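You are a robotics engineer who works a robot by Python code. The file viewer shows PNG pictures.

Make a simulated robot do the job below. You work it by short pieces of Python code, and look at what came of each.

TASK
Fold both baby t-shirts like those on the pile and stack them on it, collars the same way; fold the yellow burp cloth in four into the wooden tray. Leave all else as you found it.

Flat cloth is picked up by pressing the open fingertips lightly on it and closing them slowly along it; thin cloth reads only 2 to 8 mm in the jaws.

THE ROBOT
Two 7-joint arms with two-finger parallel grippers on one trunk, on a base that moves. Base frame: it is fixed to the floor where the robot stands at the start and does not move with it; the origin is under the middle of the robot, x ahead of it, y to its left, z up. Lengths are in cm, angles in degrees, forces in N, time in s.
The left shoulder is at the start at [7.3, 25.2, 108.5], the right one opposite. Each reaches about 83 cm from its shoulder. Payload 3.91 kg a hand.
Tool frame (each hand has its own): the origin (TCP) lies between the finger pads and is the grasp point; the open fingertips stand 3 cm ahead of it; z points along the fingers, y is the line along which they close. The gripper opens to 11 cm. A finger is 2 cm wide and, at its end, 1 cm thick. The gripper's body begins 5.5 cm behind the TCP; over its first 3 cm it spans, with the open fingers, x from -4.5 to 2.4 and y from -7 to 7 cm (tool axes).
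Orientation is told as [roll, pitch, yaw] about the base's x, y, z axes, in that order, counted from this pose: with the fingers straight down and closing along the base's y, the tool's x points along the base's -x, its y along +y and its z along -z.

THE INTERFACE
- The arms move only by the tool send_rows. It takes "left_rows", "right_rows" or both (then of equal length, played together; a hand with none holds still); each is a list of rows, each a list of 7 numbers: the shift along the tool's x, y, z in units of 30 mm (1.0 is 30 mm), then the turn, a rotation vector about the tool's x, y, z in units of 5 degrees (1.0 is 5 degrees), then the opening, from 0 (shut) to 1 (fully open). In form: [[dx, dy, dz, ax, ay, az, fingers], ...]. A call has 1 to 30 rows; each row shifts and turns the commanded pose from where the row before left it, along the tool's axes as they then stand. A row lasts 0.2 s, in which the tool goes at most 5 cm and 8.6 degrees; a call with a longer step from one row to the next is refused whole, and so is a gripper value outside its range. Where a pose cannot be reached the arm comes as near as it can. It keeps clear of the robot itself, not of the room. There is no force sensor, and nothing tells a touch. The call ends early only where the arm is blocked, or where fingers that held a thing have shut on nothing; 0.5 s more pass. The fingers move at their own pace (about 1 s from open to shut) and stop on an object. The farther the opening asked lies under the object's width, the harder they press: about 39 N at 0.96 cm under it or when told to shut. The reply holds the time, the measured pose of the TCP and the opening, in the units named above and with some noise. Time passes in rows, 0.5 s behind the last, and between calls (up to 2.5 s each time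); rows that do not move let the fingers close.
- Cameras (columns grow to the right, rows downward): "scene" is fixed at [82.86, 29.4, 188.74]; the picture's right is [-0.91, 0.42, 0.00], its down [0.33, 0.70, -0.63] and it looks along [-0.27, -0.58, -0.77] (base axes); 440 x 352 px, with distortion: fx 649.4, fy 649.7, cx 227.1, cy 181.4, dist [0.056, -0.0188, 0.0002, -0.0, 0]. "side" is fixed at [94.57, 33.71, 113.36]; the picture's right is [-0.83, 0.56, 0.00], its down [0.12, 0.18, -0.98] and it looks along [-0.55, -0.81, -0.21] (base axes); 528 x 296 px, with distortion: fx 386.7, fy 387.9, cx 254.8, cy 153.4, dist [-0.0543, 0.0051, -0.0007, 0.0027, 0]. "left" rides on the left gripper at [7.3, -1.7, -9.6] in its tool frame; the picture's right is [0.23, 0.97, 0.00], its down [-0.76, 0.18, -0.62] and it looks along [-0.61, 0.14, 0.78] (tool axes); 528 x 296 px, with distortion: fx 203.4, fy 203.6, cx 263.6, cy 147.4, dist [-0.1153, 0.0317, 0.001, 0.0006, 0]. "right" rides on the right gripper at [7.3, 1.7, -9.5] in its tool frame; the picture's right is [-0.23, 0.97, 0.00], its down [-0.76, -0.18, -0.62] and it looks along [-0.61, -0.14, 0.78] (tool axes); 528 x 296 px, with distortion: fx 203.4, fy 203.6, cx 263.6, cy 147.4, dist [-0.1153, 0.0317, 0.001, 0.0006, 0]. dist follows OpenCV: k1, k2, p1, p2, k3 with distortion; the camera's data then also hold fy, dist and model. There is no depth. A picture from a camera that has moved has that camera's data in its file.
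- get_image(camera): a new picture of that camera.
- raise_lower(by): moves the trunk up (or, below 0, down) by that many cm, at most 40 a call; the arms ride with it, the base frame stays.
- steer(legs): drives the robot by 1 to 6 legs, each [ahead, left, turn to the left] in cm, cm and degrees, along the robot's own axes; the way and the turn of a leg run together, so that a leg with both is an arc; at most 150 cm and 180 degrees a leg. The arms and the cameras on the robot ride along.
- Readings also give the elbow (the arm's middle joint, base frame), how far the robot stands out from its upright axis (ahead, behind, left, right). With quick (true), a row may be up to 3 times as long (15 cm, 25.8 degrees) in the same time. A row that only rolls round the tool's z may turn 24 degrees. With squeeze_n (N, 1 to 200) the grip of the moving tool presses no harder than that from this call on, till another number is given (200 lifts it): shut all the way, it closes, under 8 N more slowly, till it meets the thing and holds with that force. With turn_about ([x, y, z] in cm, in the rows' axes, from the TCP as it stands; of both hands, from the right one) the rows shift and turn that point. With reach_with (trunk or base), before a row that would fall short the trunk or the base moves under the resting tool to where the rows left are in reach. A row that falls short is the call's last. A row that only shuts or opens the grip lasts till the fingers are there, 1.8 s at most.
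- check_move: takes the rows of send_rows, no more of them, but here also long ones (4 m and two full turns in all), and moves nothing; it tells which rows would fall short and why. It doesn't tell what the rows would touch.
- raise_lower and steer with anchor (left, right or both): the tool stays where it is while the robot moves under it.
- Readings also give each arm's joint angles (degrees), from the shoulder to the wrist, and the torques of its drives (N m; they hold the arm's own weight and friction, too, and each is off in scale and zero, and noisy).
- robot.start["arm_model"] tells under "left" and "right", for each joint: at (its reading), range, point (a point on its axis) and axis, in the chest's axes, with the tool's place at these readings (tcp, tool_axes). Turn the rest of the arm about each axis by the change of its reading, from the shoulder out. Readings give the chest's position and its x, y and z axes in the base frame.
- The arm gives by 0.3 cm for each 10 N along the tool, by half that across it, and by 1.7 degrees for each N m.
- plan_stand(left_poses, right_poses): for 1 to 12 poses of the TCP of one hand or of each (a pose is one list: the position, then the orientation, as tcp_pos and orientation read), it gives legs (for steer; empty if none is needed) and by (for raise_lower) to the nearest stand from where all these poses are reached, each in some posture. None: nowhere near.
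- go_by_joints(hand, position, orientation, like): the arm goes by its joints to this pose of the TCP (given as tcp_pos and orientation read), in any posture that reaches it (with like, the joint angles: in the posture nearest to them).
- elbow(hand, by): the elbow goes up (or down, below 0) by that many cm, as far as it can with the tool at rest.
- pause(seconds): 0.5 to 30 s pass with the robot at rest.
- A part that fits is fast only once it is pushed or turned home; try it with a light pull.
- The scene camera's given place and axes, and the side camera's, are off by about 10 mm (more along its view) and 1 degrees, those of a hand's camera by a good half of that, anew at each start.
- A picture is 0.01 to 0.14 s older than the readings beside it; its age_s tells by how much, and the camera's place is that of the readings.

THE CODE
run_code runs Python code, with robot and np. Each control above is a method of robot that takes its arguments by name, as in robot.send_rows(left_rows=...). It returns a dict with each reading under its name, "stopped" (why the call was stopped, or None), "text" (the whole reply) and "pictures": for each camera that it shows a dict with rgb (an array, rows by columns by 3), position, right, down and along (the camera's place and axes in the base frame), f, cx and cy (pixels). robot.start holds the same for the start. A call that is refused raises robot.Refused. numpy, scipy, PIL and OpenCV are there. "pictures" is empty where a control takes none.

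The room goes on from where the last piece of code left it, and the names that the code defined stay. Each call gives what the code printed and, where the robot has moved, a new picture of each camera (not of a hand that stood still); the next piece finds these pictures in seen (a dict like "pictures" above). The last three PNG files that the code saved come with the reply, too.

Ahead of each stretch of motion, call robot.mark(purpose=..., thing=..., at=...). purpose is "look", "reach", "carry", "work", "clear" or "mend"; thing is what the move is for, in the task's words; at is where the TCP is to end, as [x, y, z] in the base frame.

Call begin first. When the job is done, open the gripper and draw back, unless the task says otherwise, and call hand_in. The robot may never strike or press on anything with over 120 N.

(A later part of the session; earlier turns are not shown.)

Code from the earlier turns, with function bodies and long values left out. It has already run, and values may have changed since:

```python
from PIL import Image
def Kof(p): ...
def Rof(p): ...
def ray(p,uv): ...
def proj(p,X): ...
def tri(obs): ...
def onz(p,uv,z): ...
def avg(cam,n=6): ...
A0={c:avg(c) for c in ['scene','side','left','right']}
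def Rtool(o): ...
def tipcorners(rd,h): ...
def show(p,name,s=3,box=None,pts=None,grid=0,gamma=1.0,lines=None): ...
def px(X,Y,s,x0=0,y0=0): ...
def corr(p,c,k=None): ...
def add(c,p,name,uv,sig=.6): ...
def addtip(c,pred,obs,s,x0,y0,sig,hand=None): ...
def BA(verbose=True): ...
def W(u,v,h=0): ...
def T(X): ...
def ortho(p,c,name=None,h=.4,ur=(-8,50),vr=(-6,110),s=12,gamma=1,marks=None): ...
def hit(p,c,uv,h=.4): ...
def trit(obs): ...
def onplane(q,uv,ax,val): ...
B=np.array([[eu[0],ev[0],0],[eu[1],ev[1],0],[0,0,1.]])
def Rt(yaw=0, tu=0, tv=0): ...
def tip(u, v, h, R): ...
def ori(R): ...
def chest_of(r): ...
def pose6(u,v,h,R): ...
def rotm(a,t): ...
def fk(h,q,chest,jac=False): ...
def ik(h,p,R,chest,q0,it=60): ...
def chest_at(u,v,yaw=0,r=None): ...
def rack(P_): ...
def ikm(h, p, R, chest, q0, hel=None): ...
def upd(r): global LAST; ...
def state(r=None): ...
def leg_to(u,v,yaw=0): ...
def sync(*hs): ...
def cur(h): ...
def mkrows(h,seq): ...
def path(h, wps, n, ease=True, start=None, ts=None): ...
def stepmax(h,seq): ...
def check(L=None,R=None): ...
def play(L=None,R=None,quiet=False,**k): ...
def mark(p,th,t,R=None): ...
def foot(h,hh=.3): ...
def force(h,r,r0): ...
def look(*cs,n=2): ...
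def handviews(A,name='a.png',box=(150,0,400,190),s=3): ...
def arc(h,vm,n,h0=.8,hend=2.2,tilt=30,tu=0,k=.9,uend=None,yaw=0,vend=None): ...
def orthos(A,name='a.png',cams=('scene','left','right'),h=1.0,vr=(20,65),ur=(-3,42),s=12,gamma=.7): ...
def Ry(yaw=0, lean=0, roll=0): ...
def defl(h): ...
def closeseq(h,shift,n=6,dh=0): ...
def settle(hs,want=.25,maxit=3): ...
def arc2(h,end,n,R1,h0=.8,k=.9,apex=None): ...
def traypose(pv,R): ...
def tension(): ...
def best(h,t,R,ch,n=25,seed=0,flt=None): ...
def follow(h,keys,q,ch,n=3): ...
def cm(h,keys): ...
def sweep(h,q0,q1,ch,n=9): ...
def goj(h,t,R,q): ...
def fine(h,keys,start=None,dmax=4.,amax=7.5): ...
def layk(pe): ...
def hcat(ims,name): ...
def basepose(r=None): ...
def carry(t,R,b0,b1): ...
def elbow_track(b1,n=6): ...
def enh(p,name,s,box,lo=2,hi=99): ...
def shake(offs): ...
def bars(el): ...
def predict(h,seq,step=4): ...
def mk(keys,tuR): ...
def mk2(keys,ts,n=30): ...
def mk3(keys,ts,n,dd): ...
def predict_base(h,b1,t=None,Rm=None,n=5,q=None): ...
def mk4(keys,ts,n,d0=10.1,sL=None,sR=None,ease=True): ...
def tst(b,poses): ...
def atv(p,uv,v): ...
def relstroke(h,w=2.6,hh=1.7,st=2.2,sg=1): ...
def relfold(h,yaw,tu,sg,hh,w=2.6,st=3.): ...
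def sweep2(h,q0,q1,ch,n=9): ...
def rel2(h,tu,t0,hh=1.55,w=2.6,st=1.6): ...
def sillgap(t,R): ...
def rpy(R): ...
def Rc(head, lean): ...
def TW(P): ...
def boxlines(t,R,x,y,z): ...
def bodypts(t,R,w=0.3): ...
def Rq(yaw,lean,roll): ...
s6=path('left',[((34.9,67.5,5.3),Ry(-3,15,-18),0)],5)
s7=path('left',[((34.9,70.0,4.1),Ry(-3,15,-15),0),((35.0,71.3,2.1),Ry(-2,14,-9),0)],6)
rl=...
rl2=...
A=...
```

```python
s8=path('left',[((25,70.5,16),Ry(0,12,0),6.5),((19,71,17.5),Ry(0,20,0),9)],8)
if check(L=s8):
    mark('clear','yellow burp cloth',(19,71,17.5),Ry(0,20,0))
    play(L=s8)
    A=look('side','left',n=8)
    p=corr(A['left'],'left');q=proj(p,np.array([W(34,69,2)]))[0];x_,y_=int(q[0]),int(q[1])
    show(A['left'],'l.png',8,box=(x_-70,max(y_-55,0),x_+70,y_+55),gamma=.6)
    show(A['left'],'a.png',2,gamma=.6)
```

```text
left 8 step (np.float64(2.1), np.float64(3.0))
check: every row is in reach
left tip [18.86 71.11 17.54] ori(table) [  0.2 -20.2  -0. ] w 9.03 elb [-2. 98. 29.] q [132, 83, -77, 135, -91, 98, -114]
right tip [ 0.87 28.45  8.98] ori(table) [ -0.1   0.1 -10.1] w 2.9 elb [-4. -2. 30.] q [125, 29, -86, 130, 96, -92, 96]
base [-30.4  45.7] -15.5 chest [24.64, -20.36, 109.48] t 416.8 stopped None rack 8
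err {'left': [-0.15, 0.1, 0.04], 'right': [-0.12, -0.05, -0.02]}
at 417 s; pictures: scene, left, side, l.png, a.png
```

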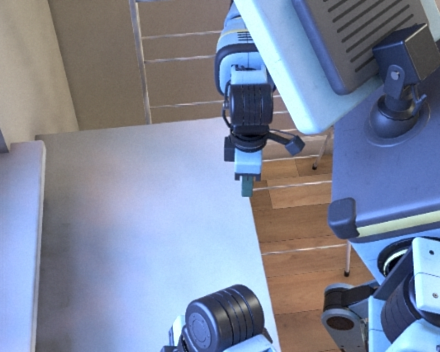

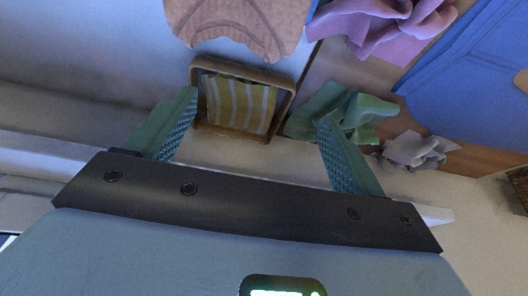

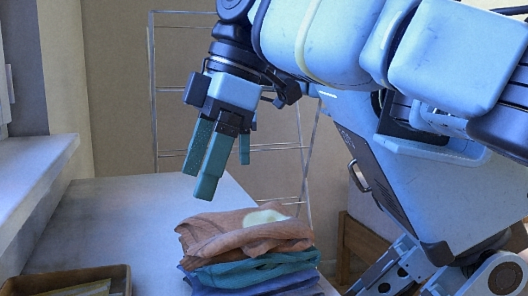

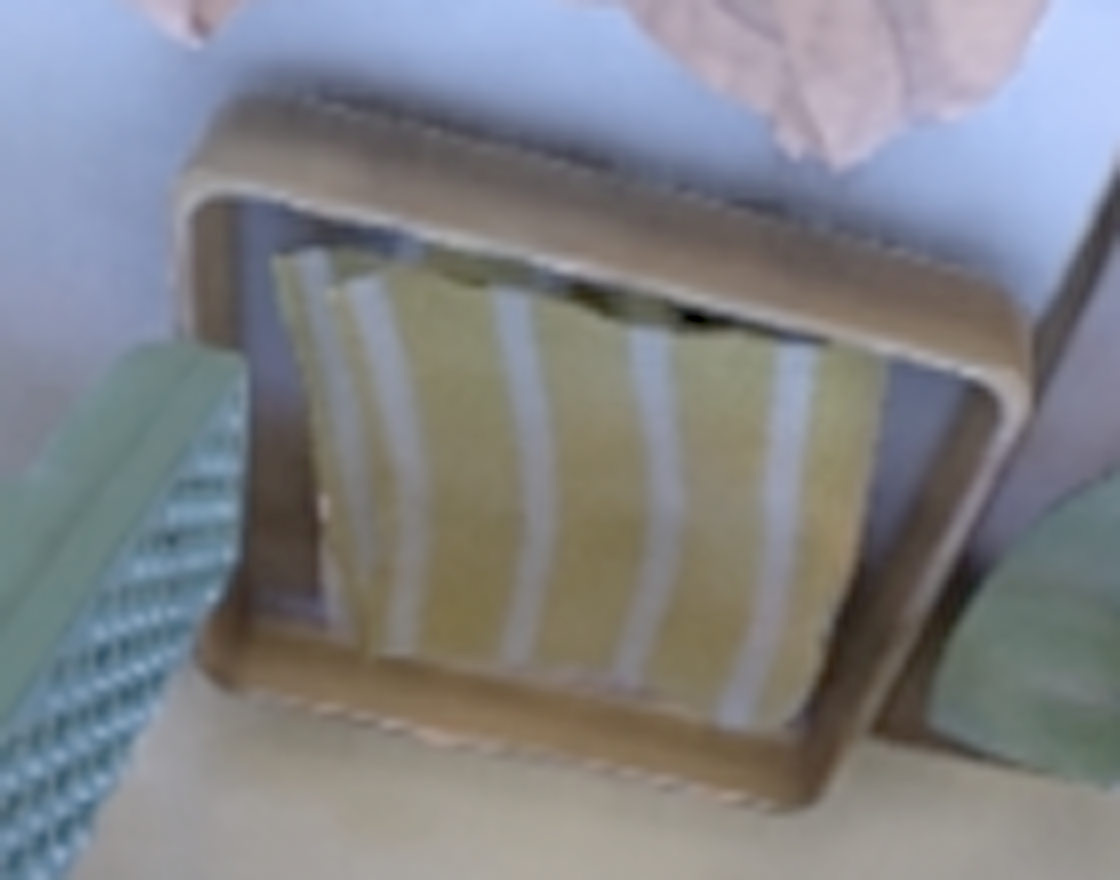

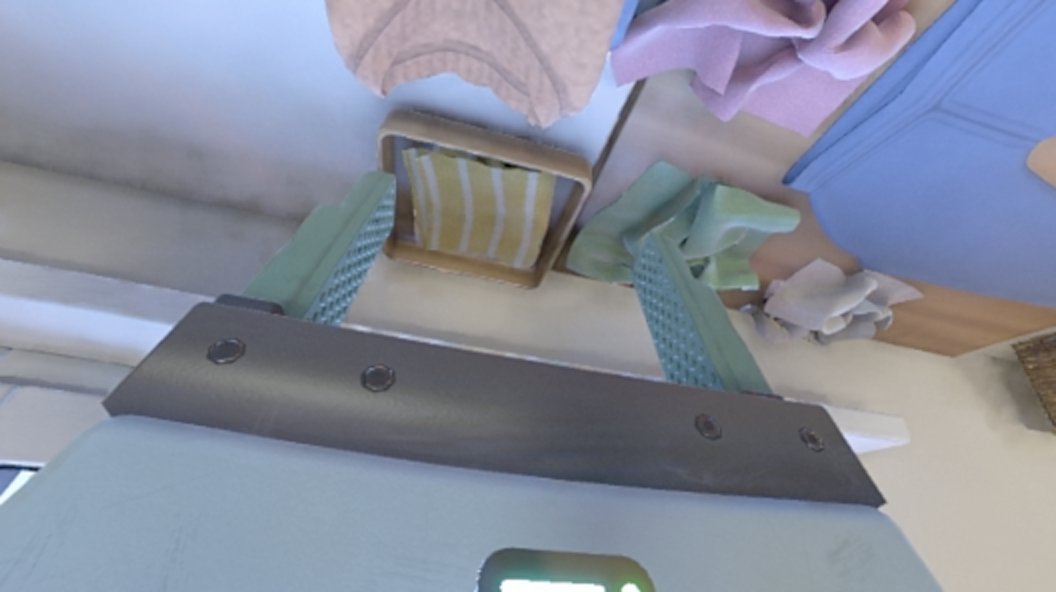

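```python
p=corr(A['left'],'left');c2=T(p['position']);x0_,y0_=x_-70,max(y_-55,0)
Rp=B.T@Ry(0,2,0);c1=np.array([30.84,70.16,13.05])+Rp@np.array([7.3,-1.7,-12.6])
def tri2(g1,px):
    g1=np.array([g1[0],g1[1],2.2]);g2=np.array(hit(A['left'],'left',(x0_+(px[0]+.5)/8-.5,y0_+(px[1]+.5)/8-.5),2.2),float);g2=np.array([g2[0],g2[1],2.2])
    d1=g1-c1;d2=g2-c2;s=np.linalg.lstsq(np.c_[d1,-d2],c2-c1,rcond=None)[0];a=c1+s[0]*d1;b=c2+s[1]*d2
    return ((a+b)/2).round(1),round(float(np.linalg.norm(a-b)),2)
for nm,g,px in(('Btop',(30.2,62.7),(272,260)),('Ttop',(30.7,63.8),(325,290)),('stripe2',(29.8,70.1),(650,333)),('stripe1',(29.1,73.0),(797,347)),('fold near',(28.8,74.5),(886,365)),('fold far',(41.8,74.4),(735,727)),('far s2',(41.4,71.4),(628,686)),('rim near',(28.0,61.6),(195,195)),('rim near2',(28.1,77),(1012,395))):
    print(nm,*tri2(g,px))
A1=look('scene','side',n=4)
Image.fromarray(np.vstack([show(A0['side'],None,2),show(A1['side'],None,2)])).save('d.png')
Image.fromarray(np.hstack([show(A0['scene'],None,2),show(A1['scene'],None,2)])).save('s.png')
Image.fromarray(np.vstack([show(A0['side'],None,7,box=(160,180,350,296)),show(A1['side'],None,7,box=(160,180,350,296))])).save('a.png')
```

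```text
Btop [30.1 62.8  2.7] 0.08
Ttop [30.6 63.8  2.5] 0.09
stripe2 [29.7 70.1  2.7] 0.02
stripe1 [28.9 72.9  3. ] 0.05
fold near [28.6 74.4  3.2] 0.34
fold far [40.9 74.2  3.4] 0.26
far s2 [41.  71.4  2.8] 0.23
rim near [27.6 62.   4.2] 0.31
rim near2 [27.7 76.5  4.2] 0.48
at 417 s; pictures: d.png, s.png, a.png
```

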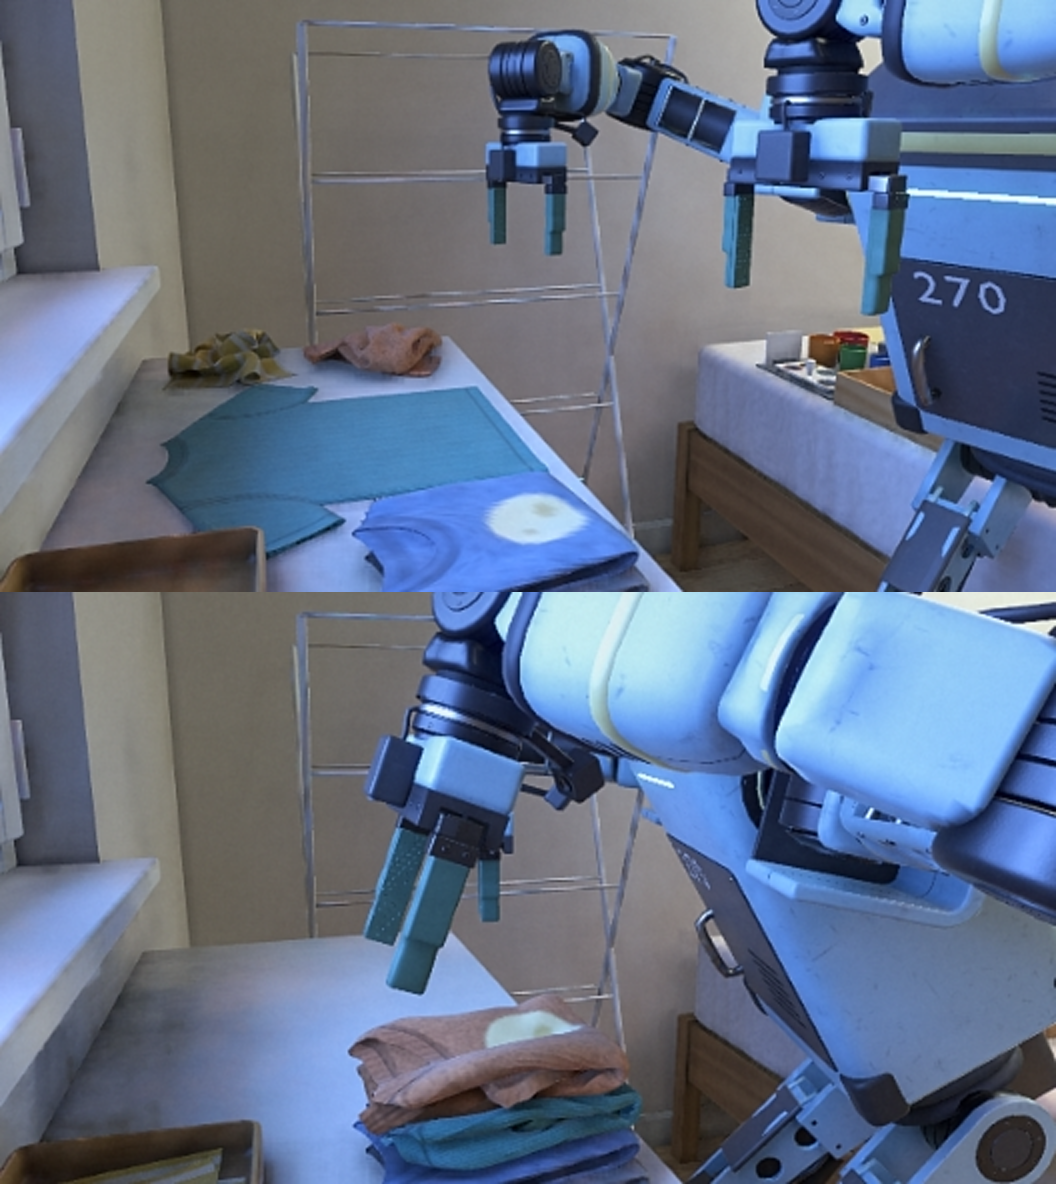

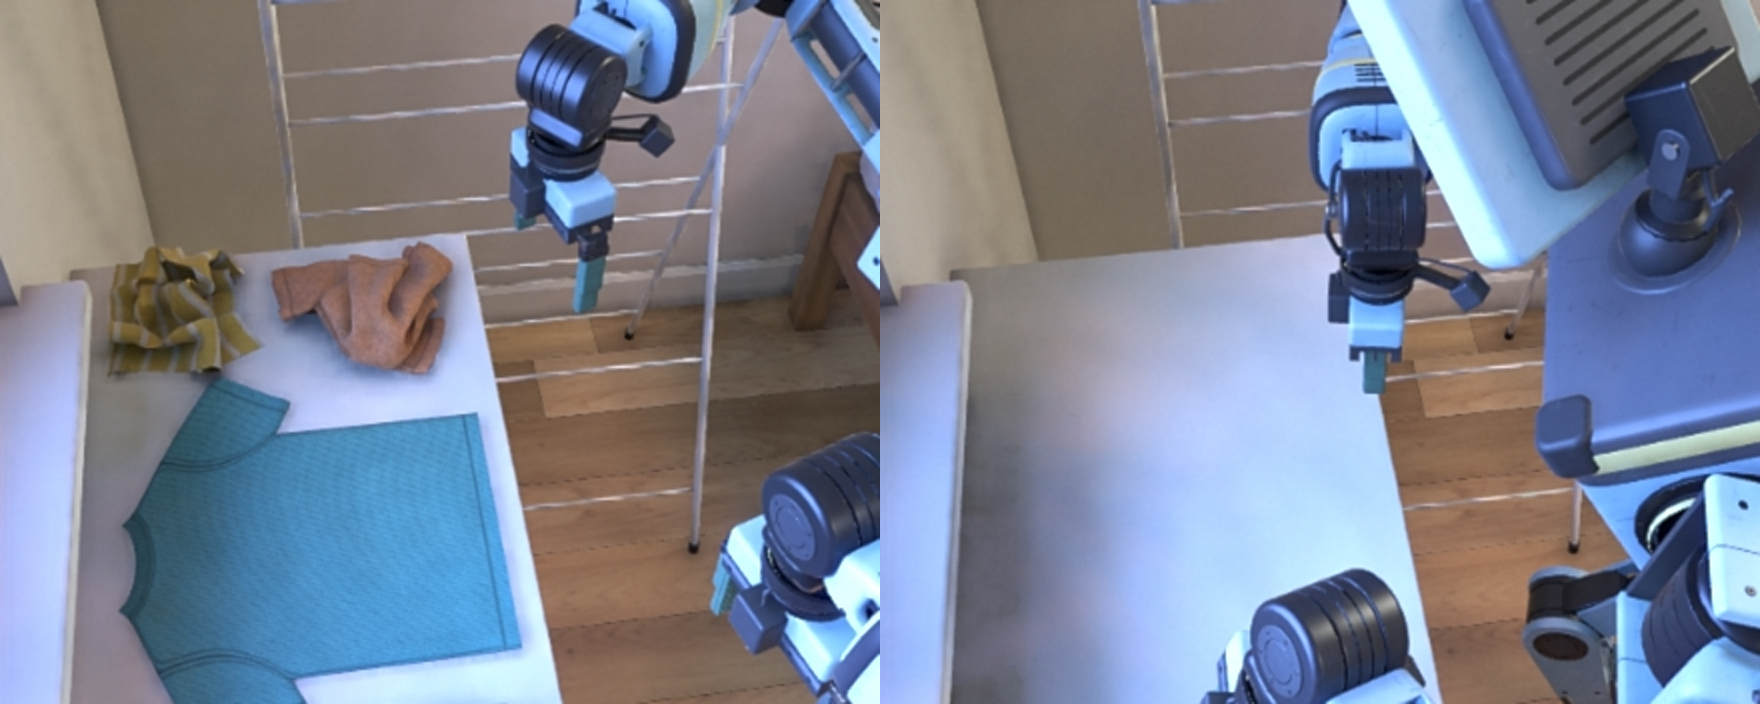

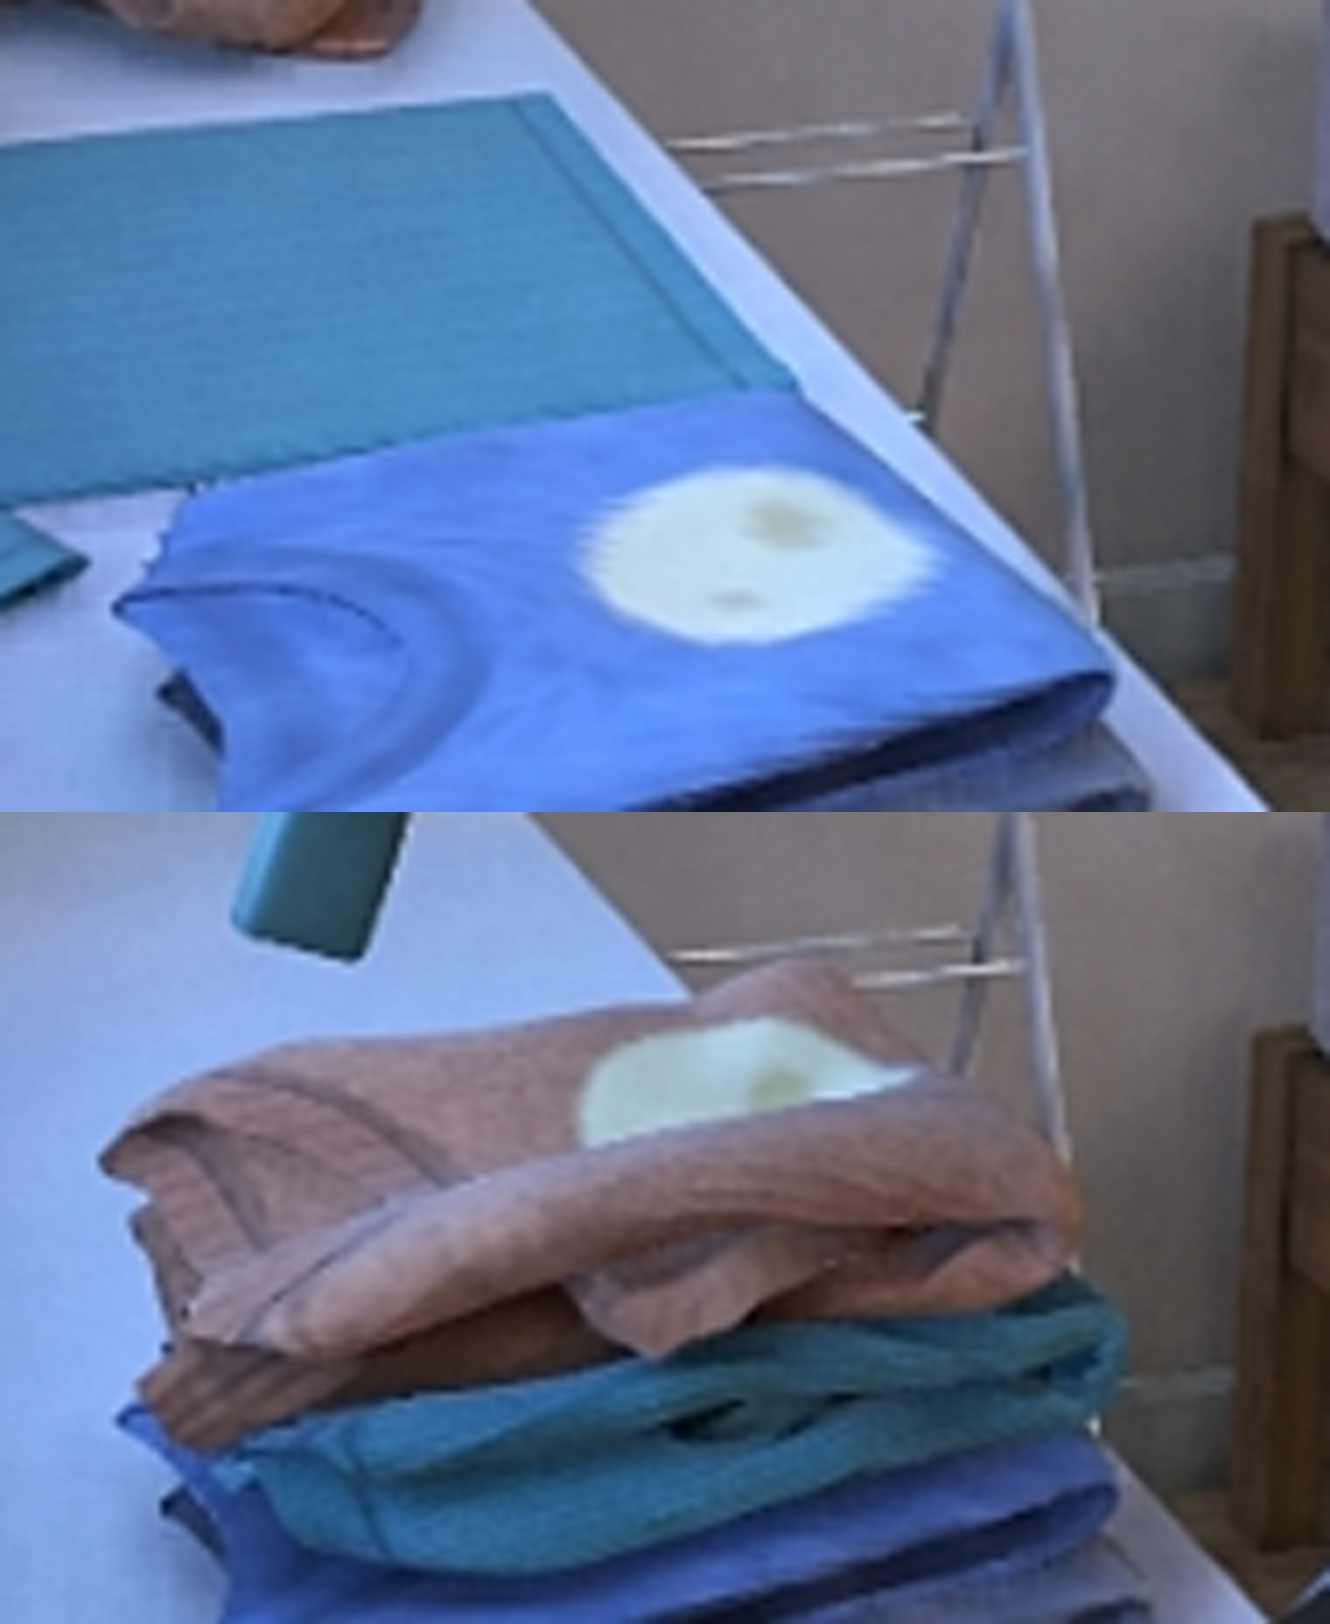

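```python
sL=path('left',[((16,66,28),Ry(0,4,0),10.5)],7)
tr,Rr,wr=cur('right')
sR=path('right',[(tr+[0,0,2],Rr,9)],7)
predict('left',sL,7);predict('right',sR,7)
if check(L=sL,R=sR):
    mark('clear','yellow burp cloth',(16,66,28),Ry(0,4,0))
    play(L=sL,R=sR)
    A=look('side','left',n=5)
    show(A['left'],'l.png',3,box=(110,0,500,190),gamma=.7)
    show(A['side'],'d.png',2)
```

```text
left [([5, 92, 35], np.float64(0.0))]
right [([-4, -2, 31], 13.7)]
left 7 step (np.float64(2.1), np.float64(2.8))
right 7 step (np.float64(0.4), np.float64(0.0))
check: every row is in reach
left tip [15.84 66.17 28.  ] ori(table) [-0.  -3.9  0.2] w 10.53 elb [ 5. 92. 35.] q [147, 64, -77, 117, -65, 115, -106]
right tip [ 0.86 28.46 10.86] ori(table) [ -0.1   0.1 -10.1] w 9.0 elb [-4. -2. 31.] q [127, 29, -84, 129, 100, -93, 96]
base [-30.4  45.7] -15.5 chest [24.65, -20.35, 109.44] t 418.7 stopped None rack 7
err {'left': [-0.16, 0.17, -0.0], 'right': [-0.13, -0.04, -0.14]}
at 419 s; pictures: scene, right, left, side, l.png, d.png
```

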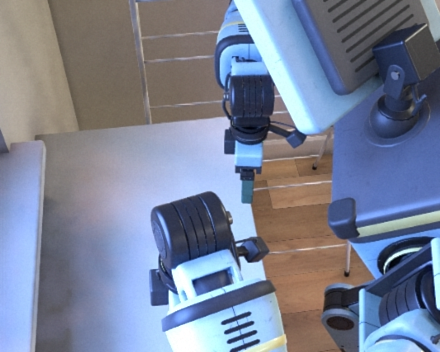

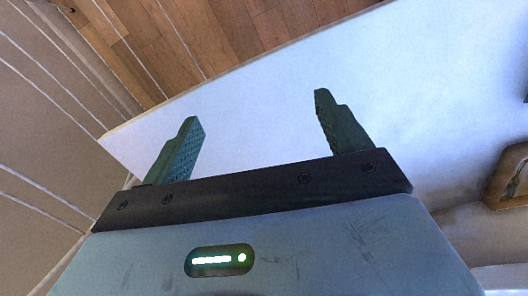

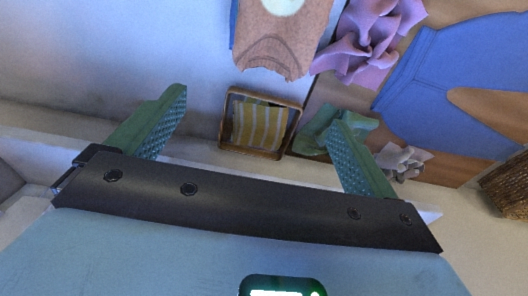

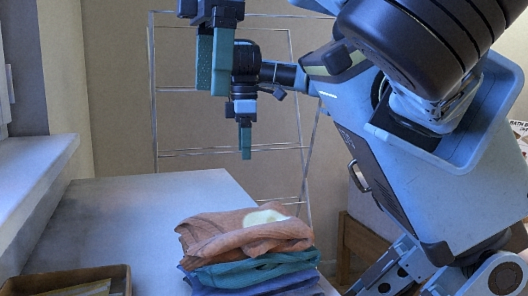

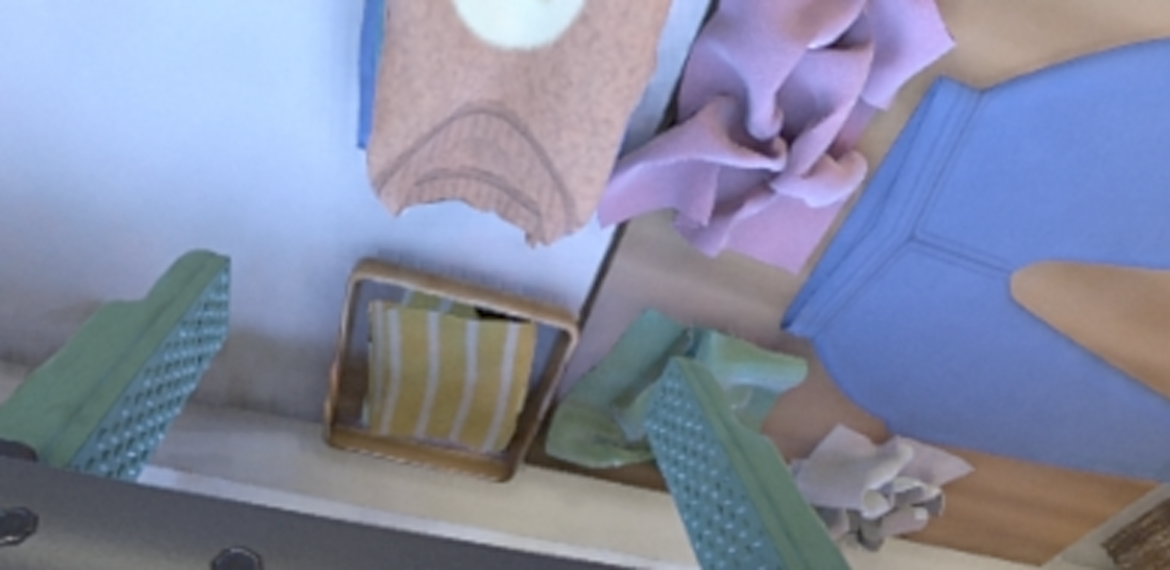

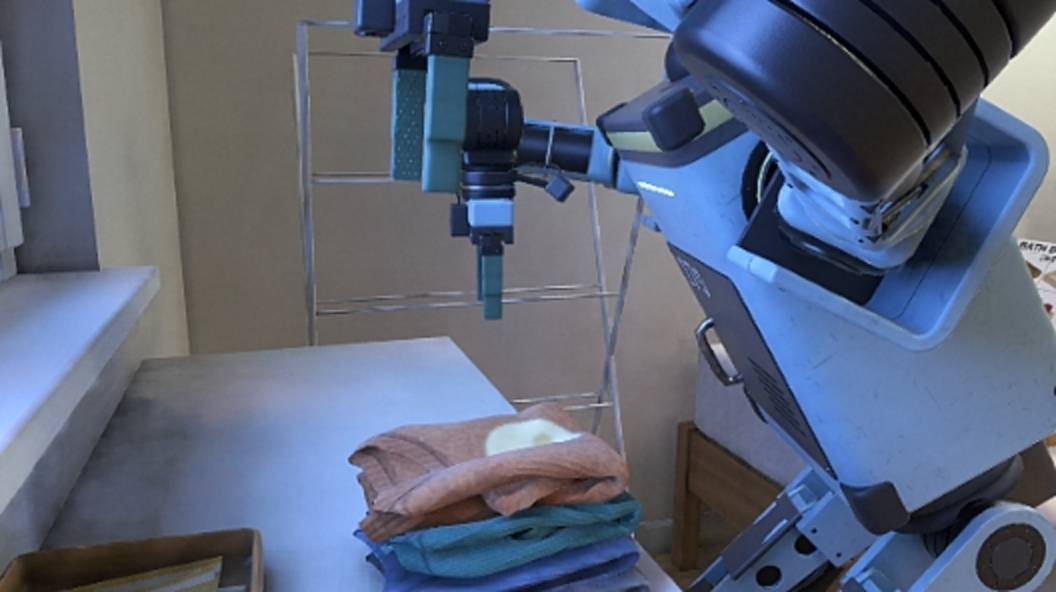

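Request:
hand_in()

```text
Handed in.
```

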